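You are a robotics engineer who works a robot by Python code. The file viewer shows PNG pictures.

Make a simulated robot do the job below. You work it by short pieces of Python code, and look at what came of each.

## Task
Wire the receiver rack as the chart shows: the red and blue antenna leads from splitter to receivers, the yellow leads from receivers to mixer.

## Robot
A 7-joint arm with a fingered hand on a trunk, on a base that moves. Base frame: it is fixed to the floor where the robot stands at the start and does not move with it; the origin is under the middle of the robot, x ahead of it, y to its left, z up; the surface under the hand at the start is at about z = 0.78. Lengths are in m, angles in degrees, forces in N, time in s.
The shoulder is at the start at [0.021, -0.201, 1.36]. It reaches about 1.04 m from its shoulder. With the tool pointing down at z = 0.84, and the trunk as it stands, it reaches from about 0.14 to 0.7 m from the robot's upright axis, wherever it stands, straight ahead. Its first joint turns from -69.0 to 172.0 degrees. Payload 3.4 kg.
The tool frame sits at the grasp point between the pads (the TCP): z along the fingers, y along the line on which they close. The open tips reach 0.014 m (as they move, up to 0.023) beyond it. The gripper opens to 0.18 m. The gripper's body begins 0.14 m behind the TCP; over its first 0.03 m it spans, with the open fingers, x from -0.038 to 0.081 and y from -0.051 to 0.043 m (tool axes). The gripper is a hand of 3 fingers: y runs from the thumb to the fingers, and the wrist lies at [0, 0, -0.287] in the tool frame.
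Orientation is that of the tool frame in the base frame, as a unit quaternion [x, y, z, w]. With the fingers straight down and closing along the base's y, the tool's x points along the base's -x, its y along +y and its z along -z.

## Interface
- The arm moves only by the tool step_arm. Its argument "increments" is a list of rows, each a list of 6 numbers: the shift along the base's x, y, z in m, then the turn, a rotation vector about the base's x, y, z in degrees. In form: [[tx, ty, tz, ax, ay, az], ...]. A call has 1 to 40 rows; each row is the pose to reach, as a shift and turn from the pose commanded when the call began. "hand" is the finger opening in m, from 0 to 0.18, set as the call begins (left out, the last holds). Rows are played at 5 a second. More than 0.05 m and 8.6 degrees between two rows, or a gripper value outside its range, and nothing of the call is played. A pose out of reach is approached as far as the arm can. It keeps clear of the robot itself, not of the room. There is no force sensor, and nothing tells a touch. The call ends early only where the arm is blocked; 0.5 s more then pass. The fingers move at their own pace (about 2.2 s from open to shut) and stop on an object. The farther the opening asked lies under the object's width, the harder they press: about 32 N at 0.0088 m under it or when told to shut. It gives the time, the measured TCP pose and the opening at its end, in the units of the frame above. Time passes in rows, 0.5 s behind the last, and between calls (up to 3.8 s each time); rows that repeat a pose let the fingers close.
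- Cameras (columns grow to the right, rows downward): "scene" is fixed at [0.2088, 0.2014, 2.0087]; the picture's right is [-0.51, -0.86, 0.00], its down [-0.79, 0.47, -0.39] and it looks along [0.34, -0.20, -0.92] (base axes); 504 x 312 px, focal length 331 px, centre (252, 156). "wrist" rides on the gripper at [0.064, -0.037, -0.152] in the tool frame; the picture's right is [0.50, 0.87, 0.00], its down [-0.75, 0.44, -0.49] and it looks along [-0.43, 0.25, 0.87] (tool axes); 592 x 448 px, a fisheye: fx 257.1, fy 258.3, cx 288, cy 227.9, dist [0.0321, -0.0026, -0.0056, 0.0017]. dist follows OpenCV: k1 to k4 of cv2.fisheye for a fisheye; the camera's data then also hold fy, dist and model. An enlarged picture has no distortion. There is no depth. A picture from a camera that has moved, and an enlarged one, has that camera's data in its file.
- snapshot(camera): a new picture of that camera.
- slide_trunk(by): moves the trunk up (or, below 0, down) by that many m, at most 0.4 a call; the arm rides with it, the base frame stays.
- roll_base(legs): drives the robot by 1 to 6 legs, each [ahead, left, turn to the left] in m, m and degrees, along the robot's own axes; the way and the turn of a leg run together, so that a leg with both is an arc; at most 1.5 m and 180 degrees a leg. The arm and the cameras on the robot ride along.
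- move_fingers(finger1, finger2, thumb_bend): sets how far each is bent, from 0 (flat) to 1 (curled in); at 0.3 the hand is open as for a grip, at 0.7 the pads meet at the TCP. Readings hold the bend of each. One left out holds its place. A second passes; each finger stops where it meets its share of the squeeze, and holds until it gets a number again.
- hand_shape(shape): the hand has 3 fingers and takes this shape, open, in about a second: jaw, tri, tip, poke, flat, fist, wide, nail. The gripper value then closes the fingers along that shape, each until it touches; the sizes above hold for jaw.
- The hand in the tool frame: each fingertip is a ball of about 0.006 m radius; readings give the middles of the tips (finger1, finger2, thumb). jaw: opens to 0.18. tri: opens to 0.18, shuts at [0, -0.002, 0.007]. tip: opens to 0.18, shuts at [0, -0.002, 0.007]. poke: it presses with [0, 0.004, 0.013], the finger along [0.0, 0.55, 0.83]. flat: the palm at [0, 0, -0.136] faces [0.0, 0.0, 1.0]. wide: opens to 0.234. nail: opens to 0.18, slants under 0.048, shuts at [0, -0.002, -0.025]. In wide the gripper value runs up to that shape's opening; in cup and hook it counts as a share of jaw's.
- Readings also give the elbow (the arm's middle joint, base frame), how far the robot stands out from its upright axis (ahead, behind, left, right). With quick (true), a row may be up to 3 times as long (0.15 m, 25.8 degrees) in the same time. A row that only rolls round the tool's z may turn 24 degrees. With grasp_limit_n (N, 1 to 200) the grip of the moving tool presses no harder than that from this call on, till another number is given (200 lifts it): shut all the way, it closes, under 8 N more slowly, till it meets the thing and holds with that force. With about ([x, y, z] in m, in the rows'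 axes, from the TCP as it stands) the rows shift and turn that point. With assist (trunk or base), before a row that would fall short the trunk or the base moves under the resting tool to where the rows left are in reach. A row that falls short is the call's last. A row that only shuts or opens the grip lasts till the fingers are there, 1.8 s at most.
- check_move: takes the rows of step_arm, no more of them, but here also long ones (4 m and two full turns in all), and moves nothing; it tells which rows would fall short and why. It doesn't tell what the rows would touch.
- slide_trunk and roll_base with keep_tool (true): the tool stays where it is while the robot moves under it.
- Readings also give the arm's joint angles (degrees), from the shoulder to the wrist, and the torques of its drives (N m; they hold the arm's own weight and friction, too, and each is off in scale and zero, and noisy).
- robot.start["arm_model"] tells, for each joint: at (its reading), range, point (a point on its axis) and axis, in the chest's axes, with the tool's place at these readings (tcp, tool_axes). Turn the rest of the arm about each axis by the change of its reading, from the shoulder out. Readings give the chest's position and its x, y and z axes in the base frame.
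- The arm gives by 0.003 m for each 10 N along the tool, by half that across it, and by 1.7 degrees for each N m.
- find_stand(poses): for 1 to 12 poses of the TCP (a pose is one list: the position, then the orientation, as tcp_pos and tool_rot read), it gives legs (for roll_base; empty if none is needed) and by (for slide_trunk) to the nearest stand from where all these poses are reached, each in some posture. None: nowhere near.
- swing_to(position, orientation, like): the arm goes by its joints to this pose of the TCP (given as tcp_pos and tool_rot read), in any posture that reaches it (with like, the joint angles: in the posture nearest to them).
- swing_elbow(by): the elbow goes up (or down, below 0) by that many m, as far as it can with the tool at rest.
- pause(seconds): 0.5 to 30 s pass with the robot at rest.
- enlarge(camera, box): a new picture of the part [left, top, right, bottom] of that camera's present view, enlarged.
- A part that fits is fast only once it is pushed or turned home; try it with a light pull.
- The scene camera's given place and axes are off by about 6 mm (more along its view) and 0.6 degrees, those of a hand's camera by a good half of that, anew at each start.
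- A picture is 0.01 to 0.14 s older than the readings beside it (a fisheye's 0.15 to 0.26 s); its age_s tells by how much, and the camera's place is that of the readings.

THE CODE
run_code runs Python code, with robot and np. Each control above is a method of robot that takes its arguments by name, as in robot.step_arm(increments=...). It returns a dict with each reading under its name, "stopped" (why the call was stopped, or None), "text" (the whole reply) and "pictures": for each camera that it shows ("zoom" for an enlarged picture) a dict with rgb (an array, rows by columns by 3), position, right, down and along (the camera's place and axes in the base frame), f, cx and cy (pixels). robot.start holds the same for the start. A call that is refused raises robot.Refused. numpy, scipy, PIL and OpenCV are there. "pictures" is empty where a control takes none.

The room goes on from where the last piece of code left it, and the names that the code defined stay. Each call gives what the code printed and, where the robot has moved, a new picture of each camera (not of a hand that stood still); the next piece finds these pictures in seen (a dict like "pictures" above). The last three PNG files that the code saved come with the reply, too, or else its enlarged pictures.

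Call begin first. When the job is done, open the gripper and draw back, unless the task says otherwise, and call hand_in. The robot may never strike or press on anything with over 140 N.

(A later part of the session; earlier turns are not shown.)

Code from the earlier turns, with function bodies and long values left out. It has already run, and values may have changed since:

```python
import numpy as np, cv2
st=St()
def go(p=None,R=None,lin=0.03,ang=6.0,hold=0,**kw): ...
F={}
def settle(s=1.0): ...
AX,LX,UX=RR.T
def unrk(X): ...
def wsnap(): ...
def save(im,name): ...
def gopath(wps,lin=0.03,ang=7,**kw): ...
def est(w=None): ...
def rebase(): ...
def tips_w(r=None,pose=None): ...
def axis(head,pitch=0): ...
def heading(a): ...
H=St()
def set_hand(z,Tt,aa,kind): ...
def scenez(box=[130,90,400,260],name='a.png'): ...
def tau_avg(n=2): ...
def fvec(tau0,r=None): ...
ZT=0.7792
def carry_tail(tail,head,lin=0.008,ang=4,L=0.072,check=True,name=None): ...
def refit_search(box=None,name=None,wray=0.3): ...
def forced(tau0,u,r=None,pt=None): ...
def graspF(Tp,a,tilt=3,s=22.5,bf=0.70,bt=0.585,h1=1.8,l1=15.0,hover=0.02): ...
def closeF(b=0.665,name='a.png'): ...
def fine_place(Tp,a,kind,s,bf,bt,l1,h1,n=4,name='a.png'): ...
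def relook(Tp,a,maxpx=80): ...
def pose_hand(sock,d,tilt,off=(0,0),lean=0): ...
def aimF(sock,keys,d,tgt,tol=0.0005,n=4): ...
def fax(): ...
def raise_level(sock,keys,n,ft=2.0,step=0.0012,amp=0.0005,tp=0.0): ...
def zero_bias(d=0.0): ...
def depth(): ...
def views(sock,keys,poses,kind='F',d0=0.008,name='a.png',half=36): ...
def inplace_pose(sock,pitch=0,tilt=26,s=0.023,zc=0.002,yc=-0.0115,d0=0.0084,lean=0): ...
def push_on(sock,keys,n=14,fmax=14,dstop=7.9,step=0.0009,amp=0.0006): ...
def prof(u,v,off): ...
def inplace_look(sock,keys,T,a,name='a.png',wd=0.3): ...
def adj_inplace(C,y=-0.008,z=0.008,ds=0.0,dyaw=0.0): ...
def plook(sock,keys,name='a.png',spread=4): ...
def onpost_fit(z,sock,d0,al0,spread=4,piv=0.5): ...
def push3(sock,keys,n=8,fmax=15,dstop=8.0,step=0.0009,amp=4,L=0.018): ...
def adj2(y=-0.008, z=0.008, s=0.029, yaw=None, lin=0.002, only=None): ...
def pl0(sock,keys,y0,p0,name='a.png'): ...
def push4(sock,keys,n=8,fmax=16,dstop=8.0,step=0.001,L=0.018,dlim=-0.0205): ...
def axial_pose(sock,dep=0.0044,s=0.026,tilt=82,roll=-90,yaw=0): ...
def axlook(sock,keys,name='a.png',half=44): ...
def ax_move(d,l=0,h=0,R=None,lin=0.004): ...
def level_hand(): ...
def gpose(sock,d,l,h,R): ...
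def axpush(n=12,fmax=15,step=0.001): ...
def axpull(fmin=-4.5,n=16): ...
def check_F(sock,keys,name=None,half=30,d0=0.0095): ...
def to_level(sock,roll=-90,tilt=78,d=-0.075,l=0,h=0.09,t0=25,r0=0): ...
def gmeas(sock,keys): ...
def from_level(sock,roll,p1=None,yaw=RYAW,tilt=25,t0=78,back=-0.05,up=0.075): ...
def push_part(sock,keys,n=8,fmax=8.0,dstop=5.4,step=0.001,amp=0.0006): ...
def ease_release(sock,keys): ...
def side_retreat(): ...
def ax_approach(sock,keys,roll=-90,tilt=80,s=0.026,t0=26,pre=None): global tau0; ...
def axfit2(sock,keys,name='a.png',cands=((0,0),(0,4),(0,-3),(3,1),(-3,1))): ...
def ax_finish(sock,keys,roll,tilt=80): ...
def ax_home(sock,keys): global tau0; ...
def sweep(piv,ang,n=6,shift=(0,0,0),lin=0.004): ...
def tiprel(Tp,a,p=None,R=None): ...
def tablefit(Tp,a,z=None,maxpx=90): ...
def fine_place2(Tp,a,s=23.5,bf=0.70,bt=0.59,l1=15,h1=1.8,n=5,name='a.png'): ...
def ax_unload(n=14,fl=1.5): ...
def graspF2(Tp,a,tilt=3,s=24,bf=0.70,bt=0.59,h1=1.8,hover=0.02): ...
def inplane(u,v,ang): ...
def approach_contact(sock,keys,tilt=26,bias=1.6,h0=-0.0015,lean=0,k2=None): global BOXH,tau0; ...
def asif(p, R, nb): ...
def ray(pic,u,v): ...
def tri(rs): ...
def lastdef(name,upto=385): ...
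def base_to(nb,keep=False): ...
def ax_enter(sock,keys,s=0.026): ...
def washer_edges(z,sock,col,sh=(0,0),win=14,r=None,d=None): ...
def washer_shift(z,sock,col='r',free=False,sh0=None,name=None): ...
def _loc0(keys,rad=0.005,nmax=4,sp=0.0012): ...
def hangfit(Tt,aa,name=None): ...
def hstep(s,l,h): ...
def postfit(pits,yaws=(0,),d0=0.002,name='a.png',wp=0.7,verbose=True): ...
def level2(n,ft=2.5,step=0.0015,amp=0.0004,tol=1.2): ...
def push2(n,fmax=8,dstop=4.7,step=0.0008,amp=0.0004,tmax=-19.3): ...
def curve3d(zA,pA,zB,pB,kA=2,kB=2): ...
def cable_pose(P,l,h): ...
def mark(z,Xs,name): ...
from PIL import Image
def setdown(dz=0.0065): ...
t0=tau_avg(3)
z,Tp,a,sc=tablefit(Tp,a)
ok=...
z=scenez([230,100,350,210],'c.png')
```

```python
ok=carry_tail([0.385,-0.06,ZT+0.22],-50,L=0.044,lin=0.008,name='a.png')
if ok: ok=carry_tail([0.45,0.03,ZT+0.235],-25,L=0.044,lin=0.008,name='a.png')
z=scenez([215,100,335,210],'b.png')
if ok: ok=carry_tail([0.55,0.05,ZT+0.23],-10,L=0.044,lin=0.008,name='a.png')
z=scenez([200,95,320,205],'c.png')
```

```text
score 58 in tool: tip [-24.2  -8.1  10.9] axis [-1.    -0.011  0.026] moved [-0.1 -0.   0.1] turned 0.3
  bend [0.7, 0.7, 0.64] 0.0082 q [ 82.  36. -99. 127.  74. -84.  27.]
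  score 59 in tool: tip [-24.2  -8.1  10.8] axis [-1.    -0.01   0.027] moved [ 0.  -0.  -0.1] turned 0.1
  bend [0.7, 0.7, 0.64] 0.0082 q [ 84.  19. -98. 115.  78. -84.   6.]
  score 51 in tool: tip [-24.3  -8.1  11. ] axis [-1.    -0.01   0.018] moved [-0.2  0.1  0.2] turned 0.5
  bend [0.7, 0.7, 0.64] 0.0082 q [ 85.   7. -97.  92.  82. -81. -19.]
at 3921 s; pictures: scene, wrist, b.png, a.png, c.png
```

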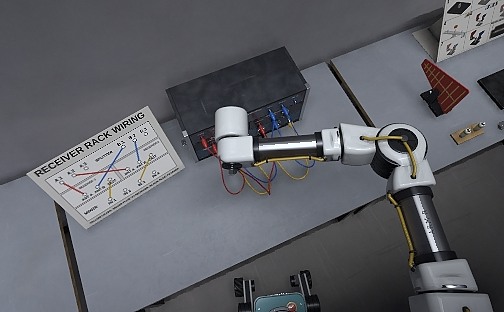

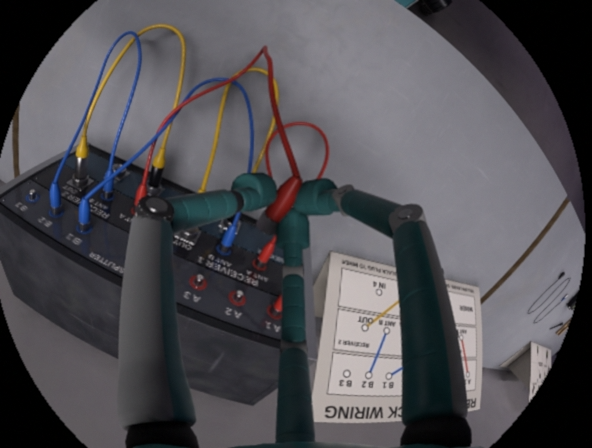

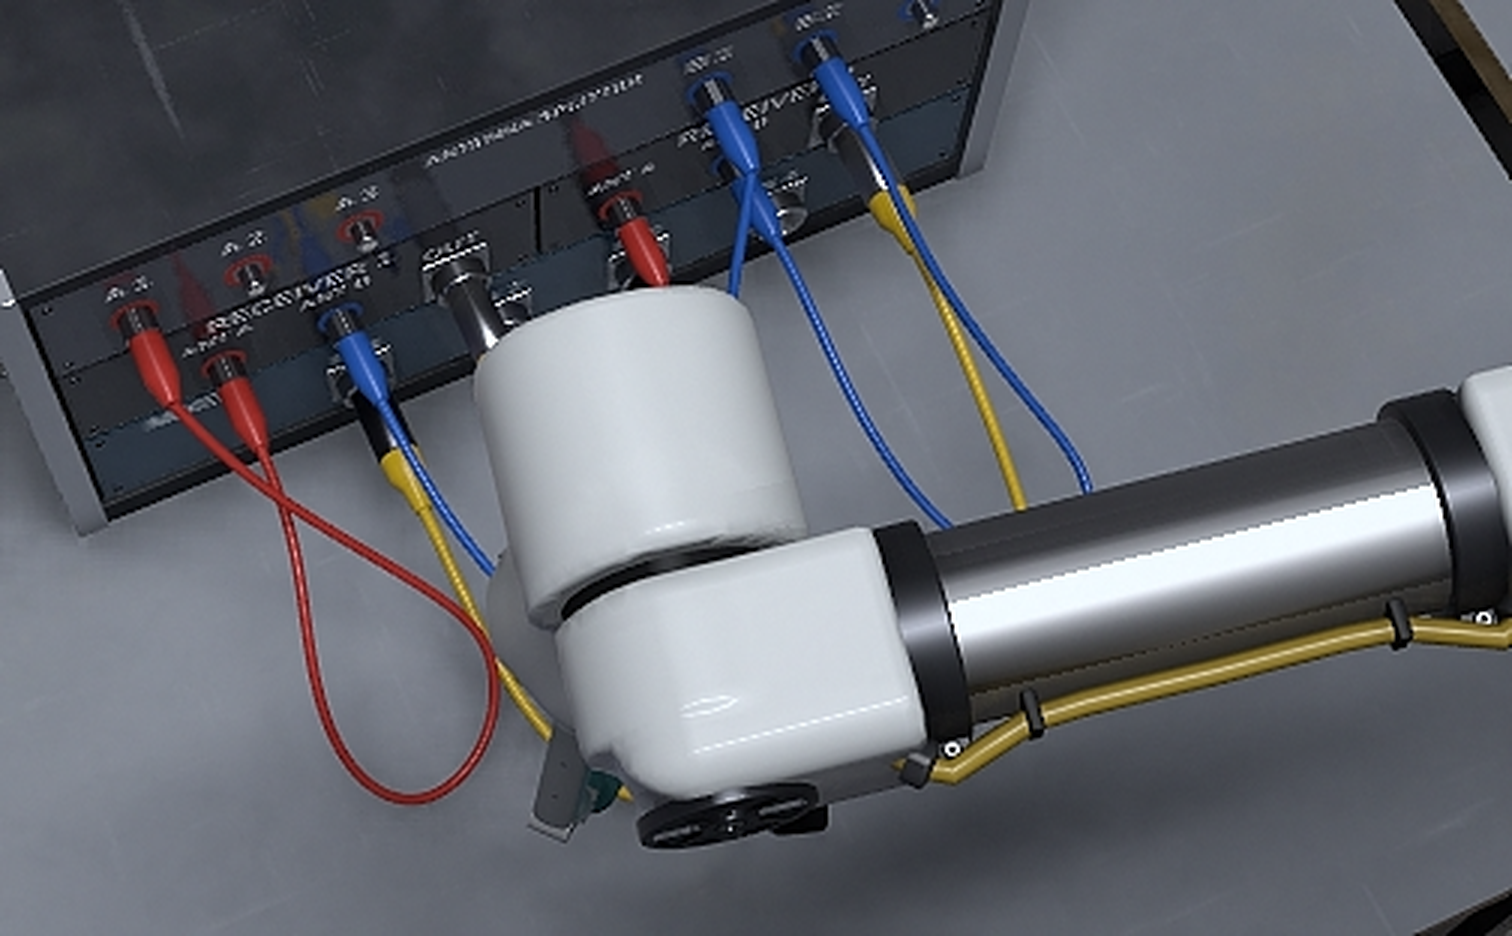

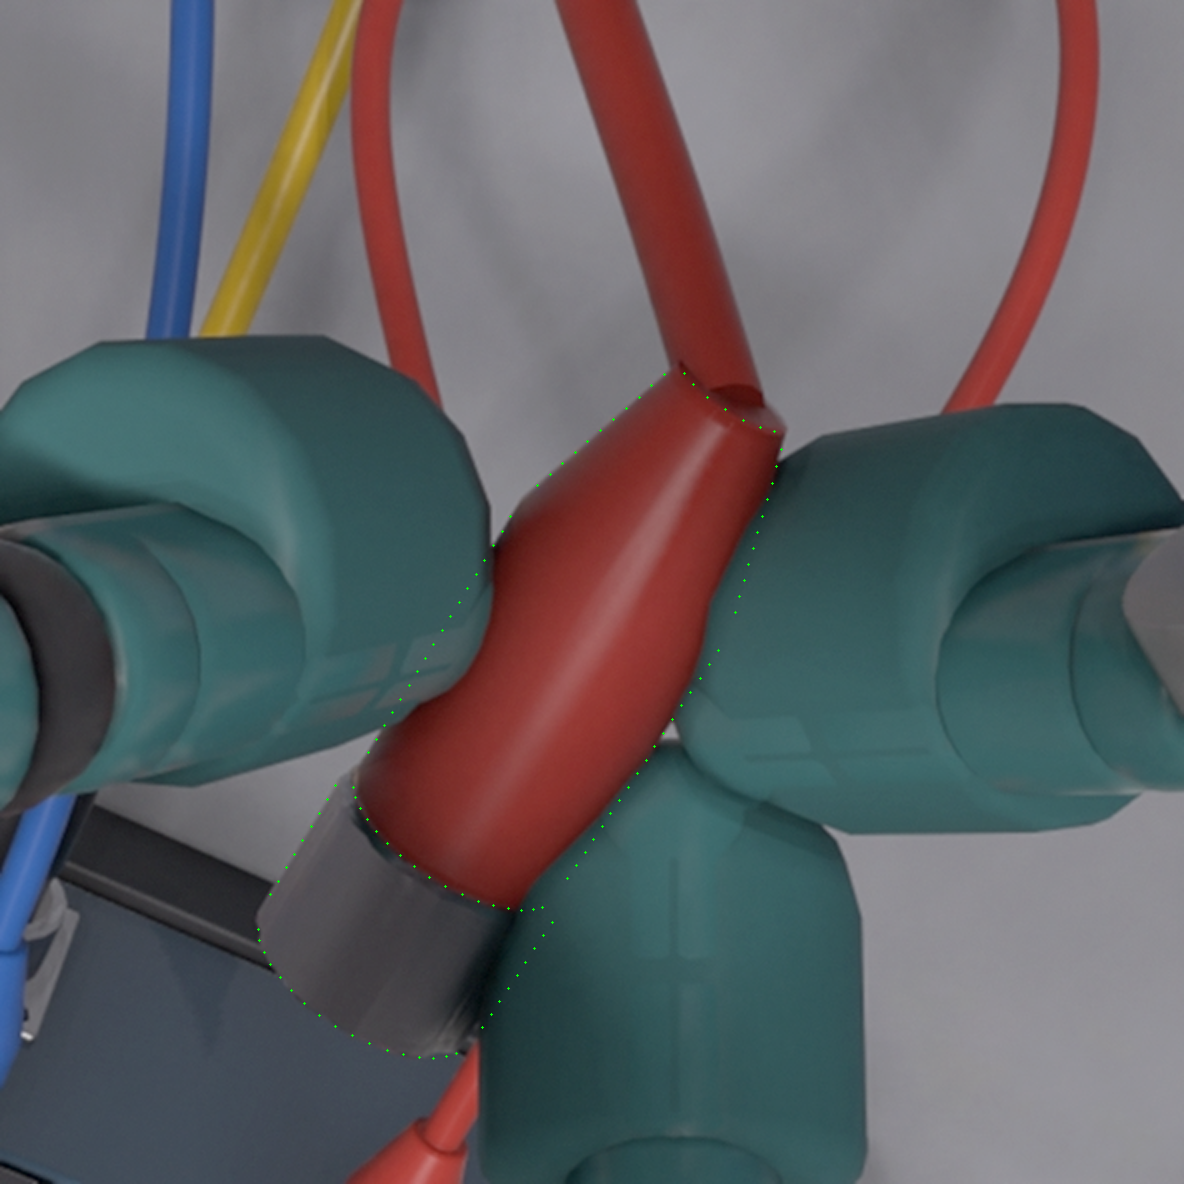

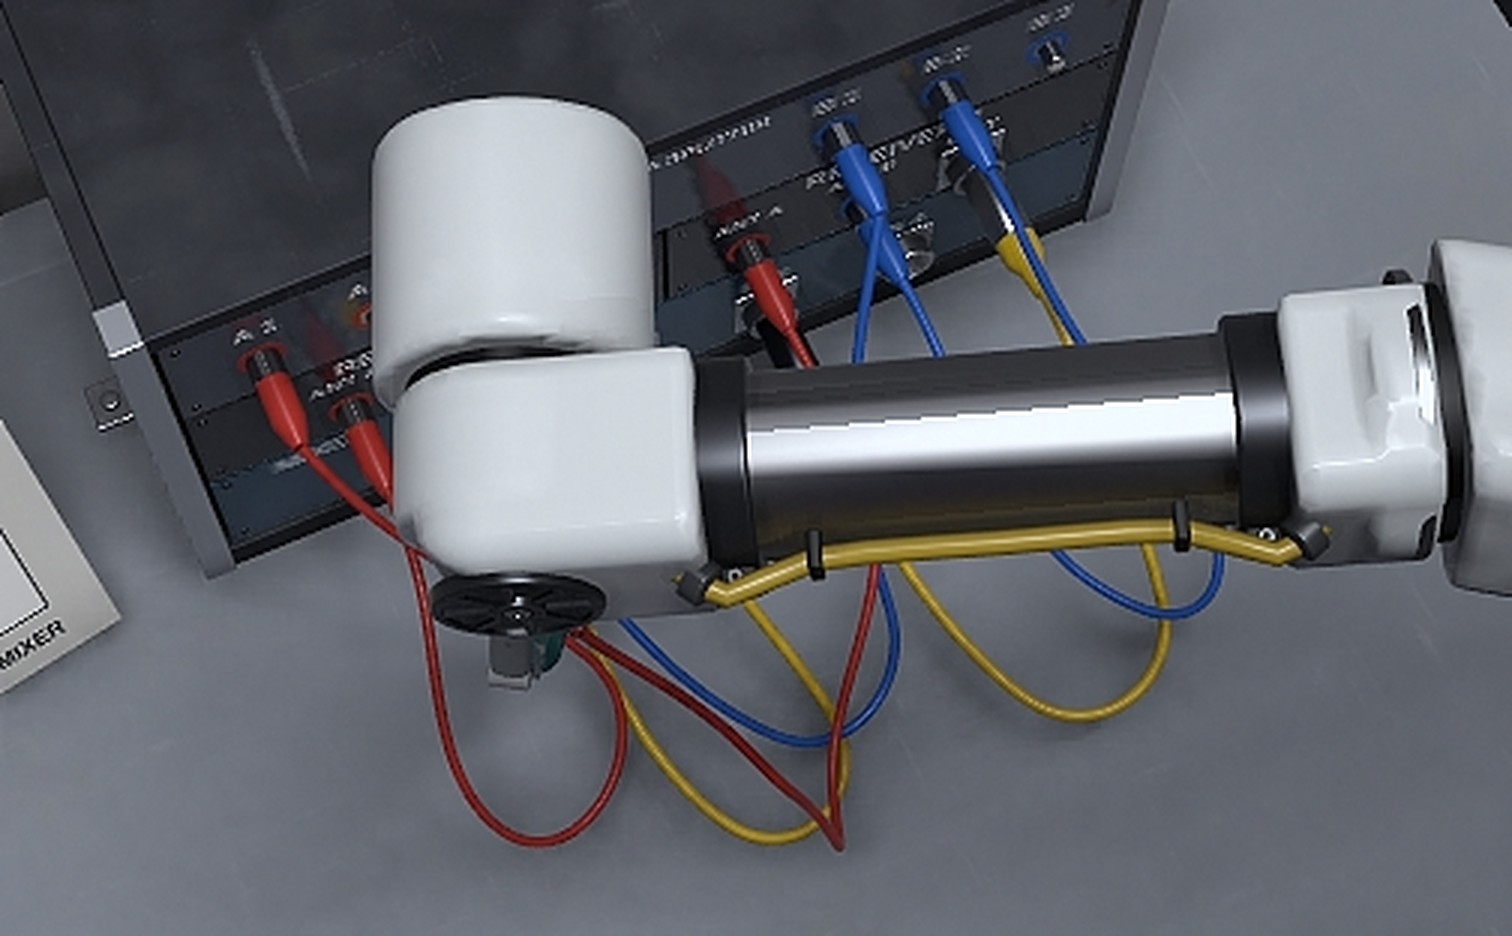

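```python
sock='A2'
p,R=pose_hand(sock,-0.045,26,(0.001,0.016)); gopath([(p-AX*0.025+UX*0.02,R),(p,R)],lin=0.006,ang=3); settle(1); rebase(); refit_search(name='a.png')
print(st.r['bend'],(np.array(st.r['fingertips'])*1000).round(1).tolist())
w=wsnap(); save(np.array(Image.fromarray(w['rgb']).resize((1184,896),Image.LANCZOS)),'b.png')
```

```text
score 49 in tool: tip [-24.7  -8.1  12. ] axis [-0.999 -0.015  0.029] moved [-0.3 -0.1  1. ] turned 0.7
[0.7, 0.7, 0.64] [[6.0, 4.3, 6.2], [-6.3, 3.4, 7.1], [-0.4, -19.0, 7.1]]
at 3926 s; pictures: scene, wrist, a.png, b.png
```

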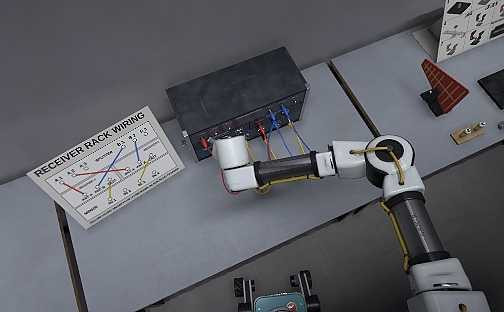

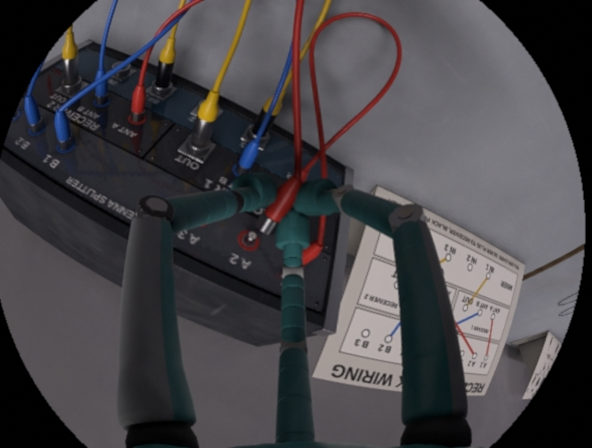

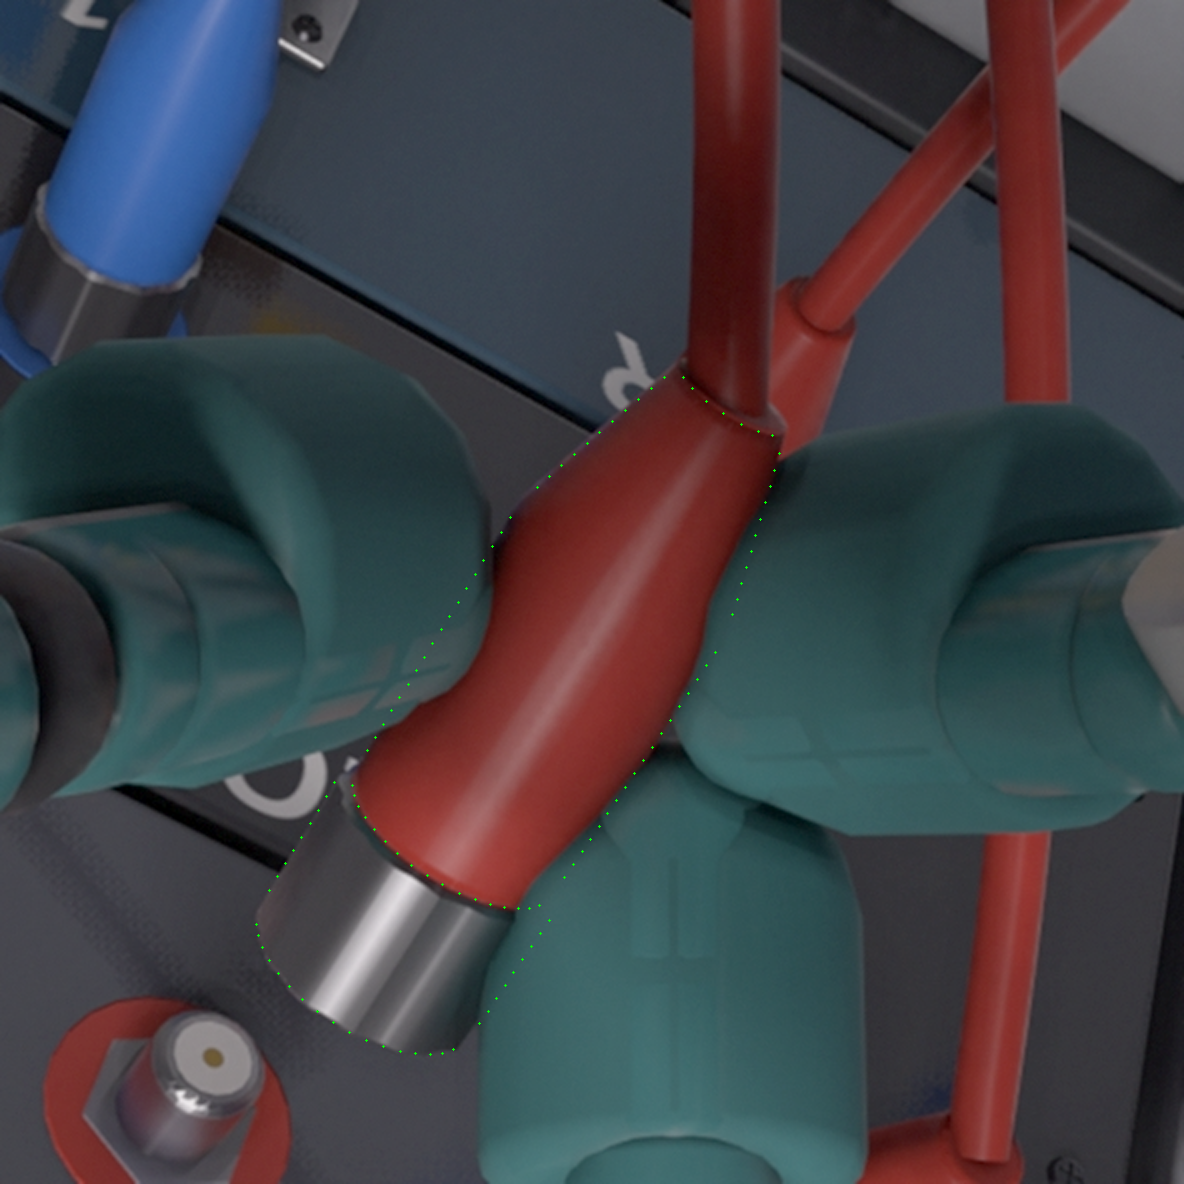

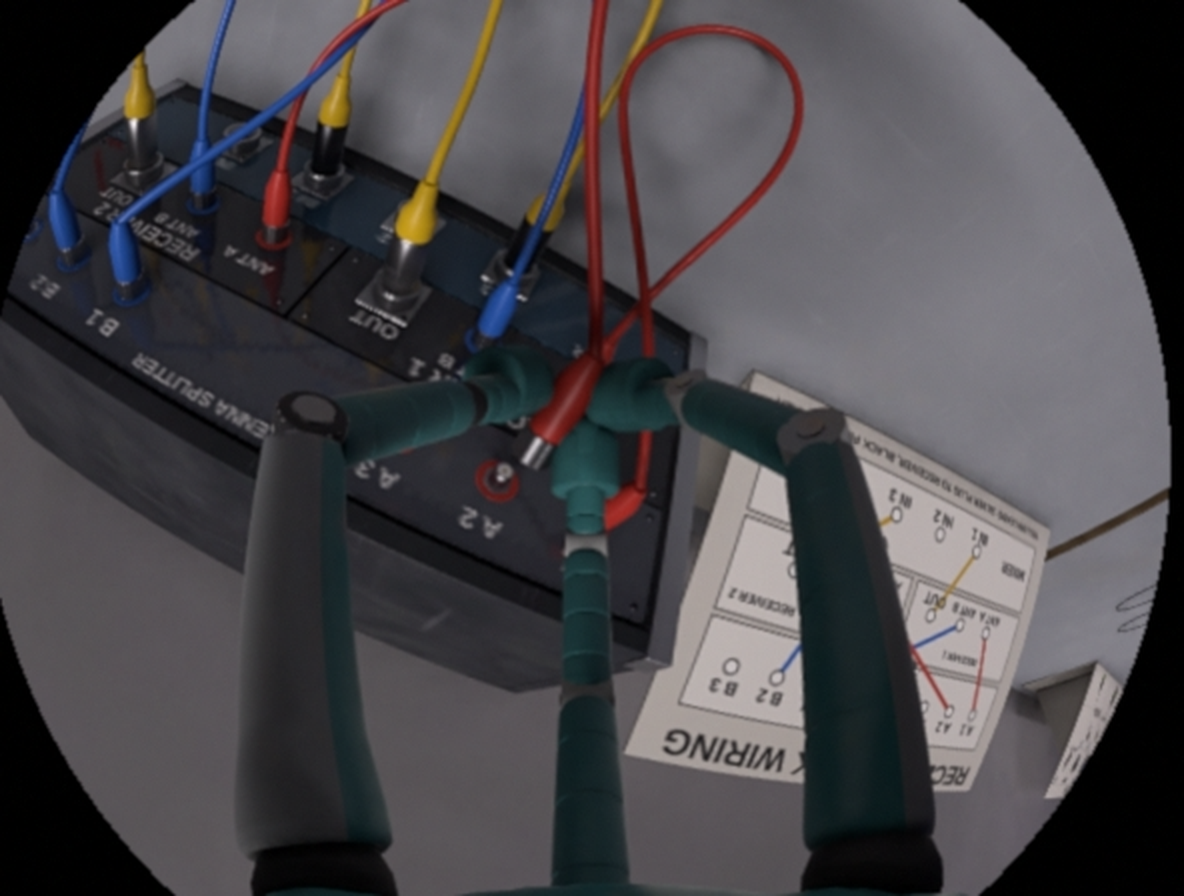

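```python
k2=approach_contact(sock,['wA2'],tilt=26,k2=['wA2'])
print(st.r['bend'],(np.array(st.r['fingertips'])*1000).round(1).tolist(), (H.Tt*1000).round(1))
```

```text
cam corr (d,l,h) [0.52 0.35 0.89] {'wA2': 0.02} [-24.6  -8.2  11.7] [-1.    -0.018  0.024] 172.51 52
   aim [-10.78   0.71  -0.97] [-0.2 24.8] 0 53
   aim [-2.1   0.31 -2.1 ] [-0.1 24.6] 0 48
   aim [-4.06 -0.15 -2.02] [-0.  24.2] 0 45
e [-3.08 -0.59 -1.35] norm [ 0.1  -3.61] y/p [-0.1 23.4] F -0.1 fv [-0.2  0.   0.2] eff 1.4 cc 0 sc 44 fx [6.0, -6.3]
e [-1.94  0.23 -1.86] norm [ 0.66 -3.29] y/p [-0.1 23.3] F -0.1 fv [-0.  -0.2 -0.1] eff 1.4 cc 0 sc 44 fx [6.0, -6.3]
e [-0.69 -0.15 -0.9 ] norm [ 0.   -1.41] y/p [-0.  23.3] F -0.0 fv [ 0.   0.1 -0.1] eff 1.5 cc 0 sc 48 fx [6.0, -6.3]
e [ 0.27  0.06 -1.11] norm [-0.   -0.91] y/p [ 0.  23.2] F 0.0 fv [0. 0. 0.] eff 1.6 cc 0 sc 46 fx [6.0, -6.3]
e [ 1.16 -0.08 -1.  ] norm [-0.34 -0.15] y/p [ 0.3 23.3] F 0.0 fv [ 1.  -0.3 -1. ] eff 1.5 cc 0 sc 49 fx [6.0, -5.1]
e [ 2.32  0.22 -1.18] norm [-0.3   0.52] y/p [-0.  24.2] F 1.7 fv [1.5 0.3 0.1] eff 0.5 cc 0 sc 44 fx [6.0, -5.9]
[0.7, 0.7, 0.64] [[6.0, 4.3, 6.2], [-5.9, 3.1, 6.4], [-0.4, -19.0, 7.1]] [-24.3  -8.3  11.4]
at 3941 s; pictures: scene, wrist, a.png
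```

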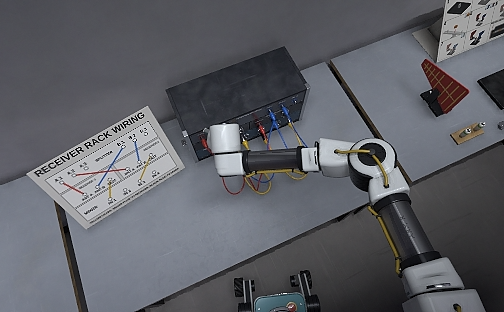

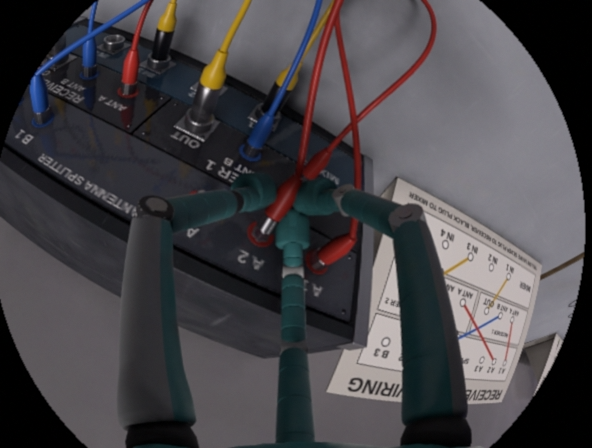

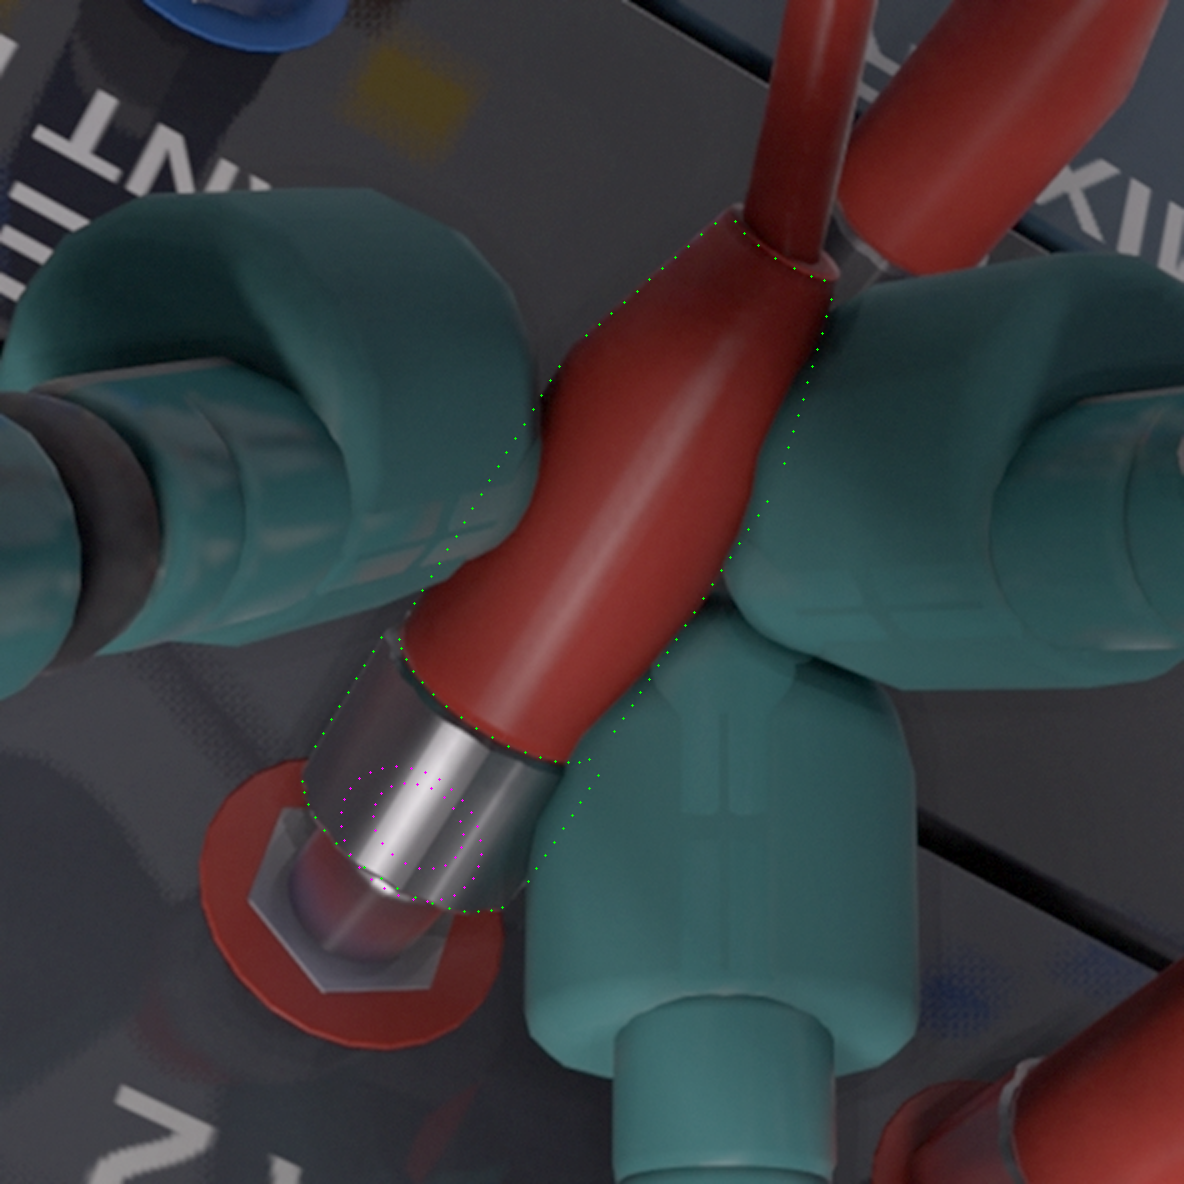

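```python
def gripinfo():
    C=H.Tt-H.at*H.Tt[0]/H.at[0]; s=(H.Tt-np.array([0,0,0.008]))@H.at
    v=np.array([0,0,0.0073])-H.Tt; v-=H.at*(v@H.at)
    print('      grip: s %.1f y %.1f below %.1f'%(s*1000,C[1]*1000,-v[2]/np.hypot(H.at[0],H.at[1])*1000),st.r['bend'],(np.array(st.r['fingertips'])*1000).round(1).tolist(),'tcp',((unrk(est()[0])-unrk(F[sock]))*1000).round(1))
gripinfo()
for i in range(3):
    rr=raise_level(sock,k2,1,ft=2.3,step=0.0016); gripinfo()
    if rr!=0 or H.sc<30: print('stop',rr); break
```

```text
grip: s 24.5 y -7.9 below 3.9 [0.7, 0.7, 0.64] [[6.0, 4.3, 6.2], [-5.9, 3.1, 6.4], [-0.4, -19.0, 7.1]] tcp [-26.6   7.7  -0.8]
e [ 3.39  0.21 -1.22] norm [-0.54  1.28] y/p [ 0.6 20.2] F 2.8 fv [ 2.7 -0.1  0.1] eff 5.2 cc 0 sc 48 fx [7.1, -5.9]
      grip: s 24.4 y -8.0 below 4.1 [0.7, 0.7, 0.64] [[7.1, 3.3, 7.4], [-5.9, 3.1, 6.4], [-0.4, -19.0, 7.1]] tcp [-26.2   7.3   0.8]
e [ 4.13  0.47 -1.5 ] norm [-0.43  1.57] y/p [-0.  18.6] F 3.5 fv [3.3 0.1 0.2] eff 6.8 cc 0 sc 49 fx [7.1, -5.9]
      grip: s 24.5 y -8.1 below 4.1 [0.7, 0.7, 0.64] [[7.1, 3.3, 7.4], [-5.9, 3.1, 6.4], [-0.4, -19.0, 7.1]] tcp [-25.8   9.1   1.7]
e [ 4.09  0.3  -1.24] norm [-0.6   1.85] y/p [ 0.9 13. ] F 1.7 fv [0.3 0.1 1.7] eff 12.6 cc 0 sc 49 fx [7.1, -5.9]
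      grip: s 24.8 y -8.1 below 4.1 [0.7, 0.7, 0.64] [[7.1, 3.3, 7.4], [-5.9, 3.1, 6.4], [-0.4, -19.0, 7.1]] tcp [-26.2   8.2   4.2]
at 3947 s; pictures: scene, wrist, a.png
```

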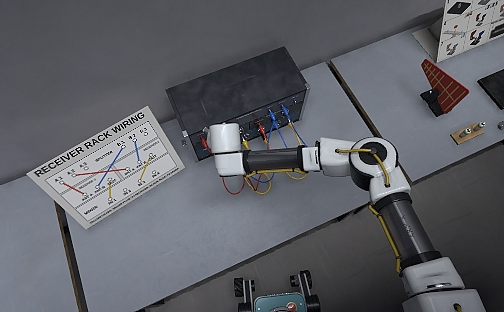

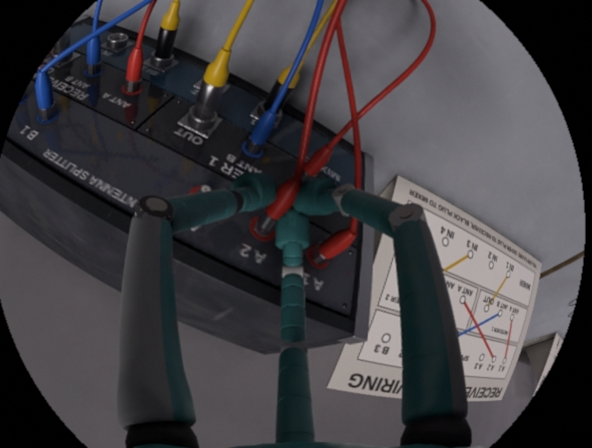

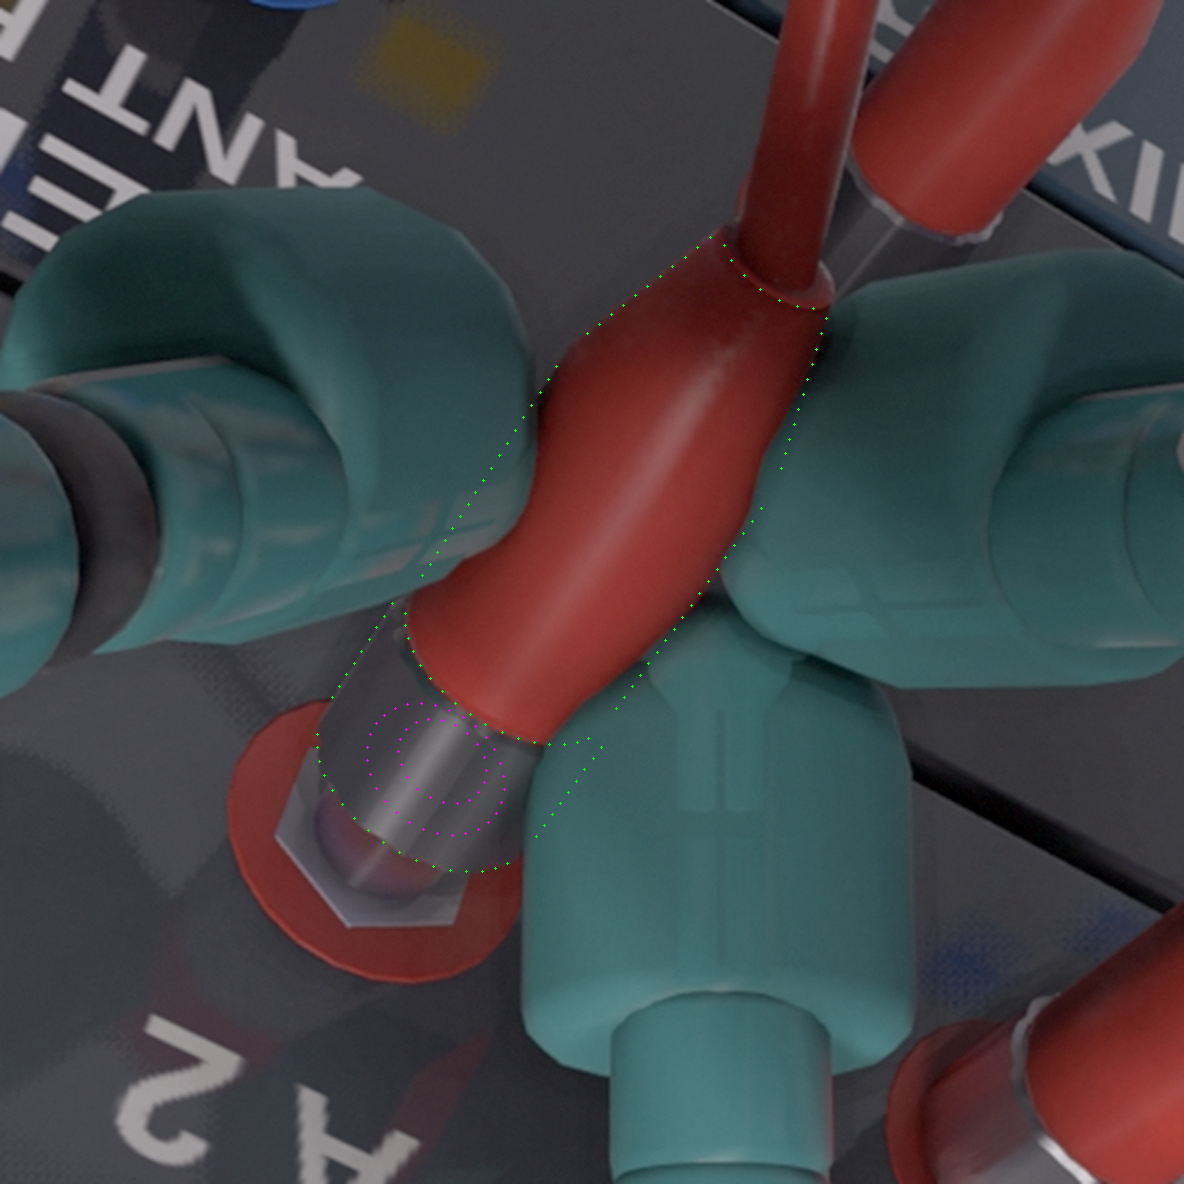

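```python
for i in range(7):
    rr=raise_level(sock,k2,1,ft=2.3,step=0.0015); gripinfo(); print('      depth %.2f'%depth())
    if rr!=0 or H.sc<30: print('stop',rr); break
```

```text
e [ 3.7   0.21 -0.85] norm [-0.61  1.99] y/p [ 0.4 10.1] F 3.6 fv [3.  0.1 0.6] eff 15.6 cc 0 sc 46 fx [7.1, -5.9]
      grip: s 24.7 y -8.1 below 4.3 [0.7, 0.7, 0.64] [[7.1, 3.3, 7.4], [-5.9, 3.1, 6.4], [-0.4, -19.0, 7.1]] tcp [-26.4   8.2   6.1]
      depth 2.60
e [ 3.32  0.16 -0.67] norm [-0.56  1.9 ] y/p [-0.5  7.2] F 0.4 fv [-1.1  0.3  1.7] eff 18.5 cc 0 sc 46 fx [7.1, -5.9]
      grip: s 25.1 y -8.2 below 4.2 [0.7, 0.7, 0.64] [[7.1, 3.3, 7.4], [-5.9, 3.1, 6.4], [-0.4, -19.0, 7.1]] tcp [-28.    8.9   6.9]
      depth 2.45
e [ 3.43  0.22 -1.11] norm [-0.52  1.59] y/p [-0.4  3.9] F 1.6 fv [1.  0.1 0.6] eff 21.8 cc 0 sc 42 fx [7.1, -5.8]
      grip: s 25.0 y -8.2 below 4.4 [0.7, 0.7, 0.64] [[7.1, 3.3, 7.4], [-5.8, 2.9, 6.7], [-0.4, -19.0, 7.1]] tcp [-27.1   9.2   8.9]
      depth 2.02
e [ 3.73  0.27 -1.25] norm [-0.53  1.73] y/p [-0.3  1. ] F 2.6 fv [ 1.9 -0.1  0.8] eff 24.6 cc 0 sc 39 fx [7.1, -5.8]
      grip: s 25.0 y -8.3 below 4.6 [0.7, 0.7, 0.64] [[7.1, 3.3, 7.4], [-5.8, 2.9, 6.7], [-0.4, -19.0, 7.1]] tcp [-26.7   9.1   9.7]
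      depth 2.16
e [ 3.74  0.29 -1.23] norm [-0.51  1.76] y/p [-0.3  1. ] F 2.4 fv [ 1.6 -0.1  1. ] eff 24.6 cc 0 sc 40 fx [7.1, -5.8]
      grip: s 25.0 y -8.3 below 4.6 [0.7, 0.7, 0.64] [[7.1, 3.3, 7.4], [-5.8, 2.9, 6.7], [-0.4, -19.0, 7.1]] tcp [-26.6   9.    9.7]
      depth 2.20
e [ 4.23  0.32 -1.52] norm [-0.62  1.86] y/p [0.8 0.6] F 2.4 fv [ 2.3 -0.3  0.3] eff 25.2 cc 0 sc 36 fx [7.1, -6.8]
      grip: s 24.7 y -8.1 below 4.8 [0.7, 0.7, 0.64] [[7.1, 3.3, 7.4], [-6.8, 3.0, 7.1], [-0.4, -19.0, 7.1]] tcp [-27.3   7.8   9.3]
      depth 2.33
      grip: s 24.7 y -8.1 below 4.8 [0.7, 0.7, 0.64] [[7.1, 3.3, 7.4], [-6.8, 3.0, 7.1], [-0.4, -19.0, 7.1]] tcp [-27.3   7.8   9.3]
      depth 2.33
stop 2
at 3958 s; pictures: scene, wrist, a.png
```

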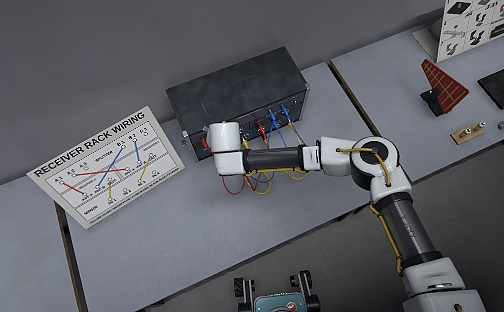

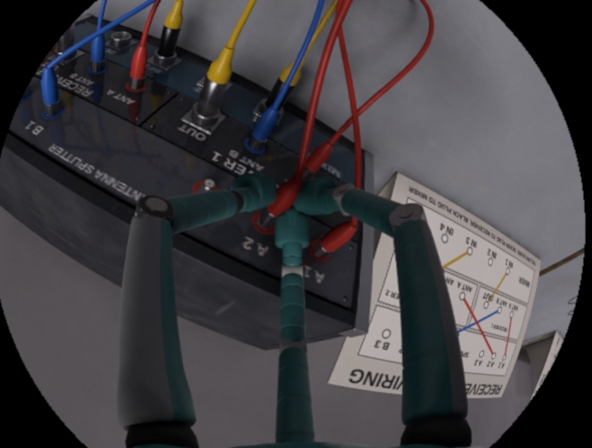

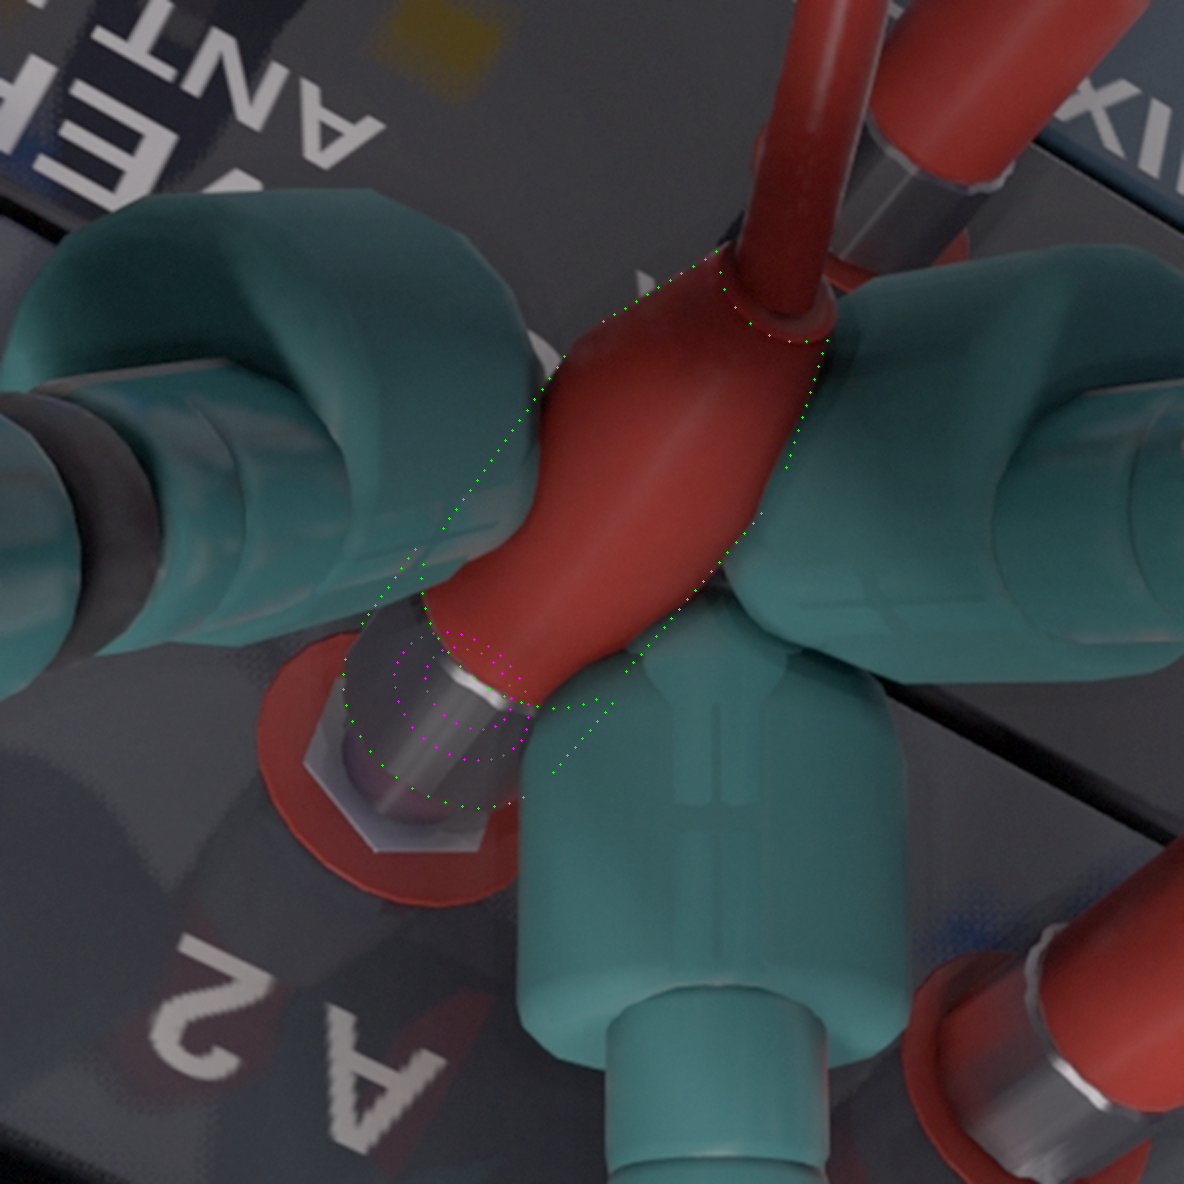

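```python
for i in range(5):
    rr=push_part(sock,k2,n=1,dstop=4.8); gripinfo()
    if rr!=0 or H.sc<28: print('stop',rr); break
```

```text
e [ 3.17  0.14 -0.48] norm [-0.55  2.08] y/p [ 0.2 -1.2] F 3.0 fv [1.6 0.1 1.7] eff 27.0 cc 0 sc 35 fx [7.1, -5.8]
      depth 2.57 s 24.8 tcp d -26.8
      grip: s 24.8 y -8.2 below 4.9 [0.7, 0.7, 0.64] [[7.1, 3.3, 7.4], [-5.8, 2.4, 7.6], [-0.4, -19.0, 7.1]] tcp [-26.8   8.   11.3]
e [ 4.46  0.35 -1.28] norm [-0.62  2.34] y/p [-0.2 -1. ] F 4.4 fv [4.1 0.1 0.4] eff 26.7 cc 0 sc 37 fx [6.7, -6.0]
      depth 2.88 s 24.6 tcp d -25.8
      grip: s 24.6 y -8.2 below 5.1 [0.7, 0.7, 0.64] [[6.7, 4.6, 7.2], [-6.0, 1.4, 7.6], [-0.4, -19.0, 7.1]] tcp [-25.8   8.9  11.1]
e [ 4.65  0.15 -0.95] norm [-0.86  2.8 ] y/p [0.  0.6] F 4.3 fv [ 4.3  0.2 -0.2] eff 25.2 cc 0 sc 35 fx [6.8, -6.0]
      depth 3.47 s 24.4 tcp d -24.6
      grip: s 24.4 y -8.2 below 5.2 [0.69, 0.7, 0.64] [[6.8, 2.9, 6.8], [-6.0, 1.4, 7.6], [-0.4, -19.0, 7.1]] tcp [-24.6   7.5  10.7]
e [ 5.48  0.27 -1.03] norm [-0.93  3.45] y/p [-0.5  0.2] F 5.7 fv [ 6.6  0.1 -1.2] eff 25.4 cc 0 sc 35 fx [6.8, -6.0]
      depth 4.22 s 24.3 tcp d -23.9
      grip: s 24.3 y -8.2 below 5.4 [0.69, 0.7, 0.64] [[6.8, 2.9, 6.8], [-6.0, 1.4, 7.6], [-0.4, -19.0, 7.1]] tcp [-23.9   8.4  11. ]
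e [ 5.7   0.27 -1.05] norm [-0.97  3.59] y/p [0.6 0. ] F 5.8 fv [ 5.9  0.4 -0.2] eff 25.7 cc 0 sc 31 fx [6.8, -6.0]
      depth 4.41 s 24.0 tcp d -23.0
      grip: s 24.0 y -8.2 below 5.6 [0.69, 0.7, 0.64] [[6.8, 2.9, 6.8], [-6.0, 1.4, 7.6], [0.2, -19.1, 6.0]] tcp [-23.    8.1  11.6]
at 3967 s; pictures: scene, wrist, a.png
```

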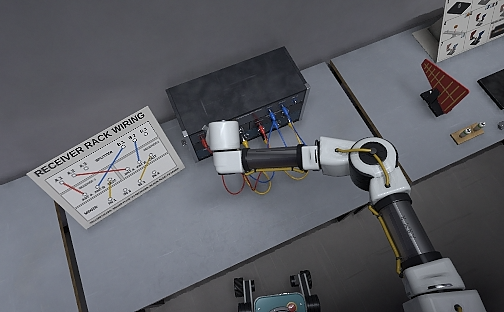

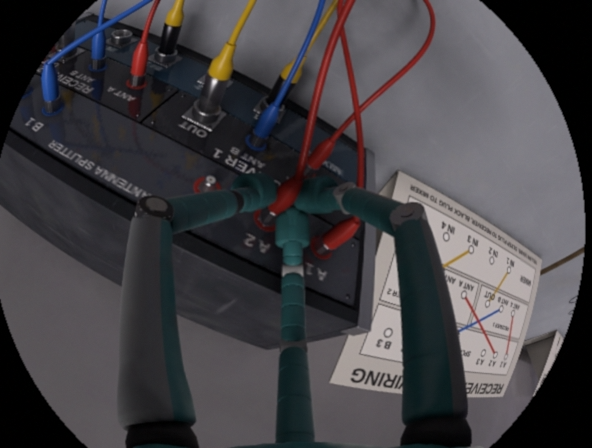

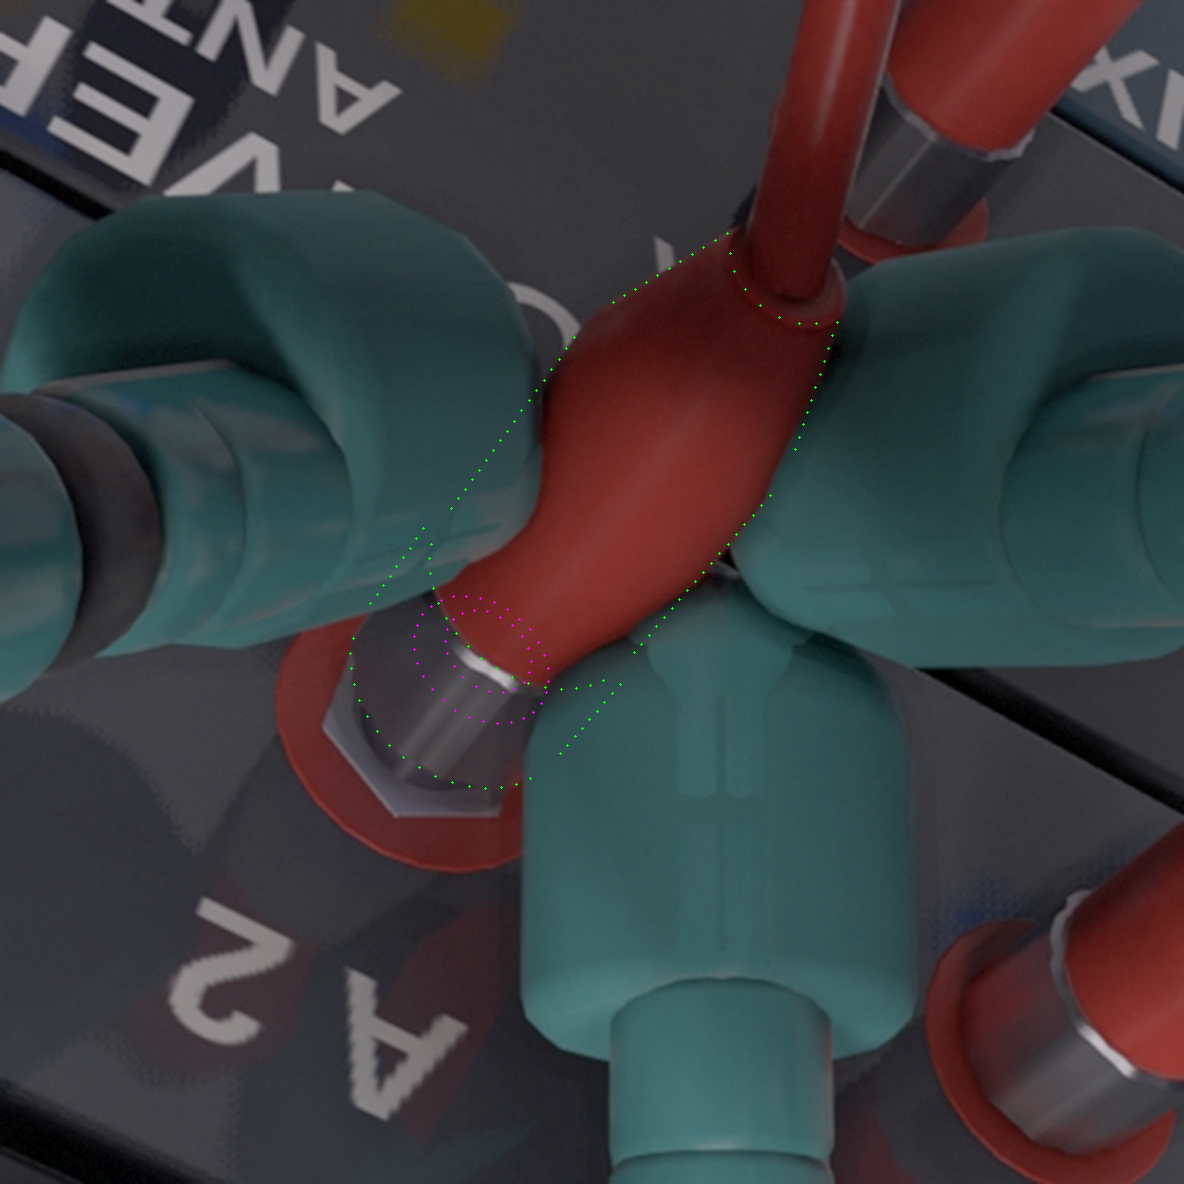

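```python
rr=push_part(sock,k2,n=1,dstop=4.8,step=0.0009); gripinfo(); print(rr)
```

```text
e [ 5.74  0.15 -0.71] norm [-1.08  3.98] y/p [-1.3  0.1] F 6.8 fv [ 7.7  0.7 -1.3] eff 25.6 cc 0 sc 32 fx [6.8, -5.0]
      depth 4.87 s 23.8 tcp d -23.2
      grip: s 23.8 y -8.3 below 5.9 [0.69, 0.7, 0.64] [[6.8, 2.9, 6.8], [-5.0, 1.5, 7.5], [0.4, -18.6, 6.5]] tcp [-23.2   9.8  11.6]
1
at 3969 s; pictures: scene, wrist, a.png
```

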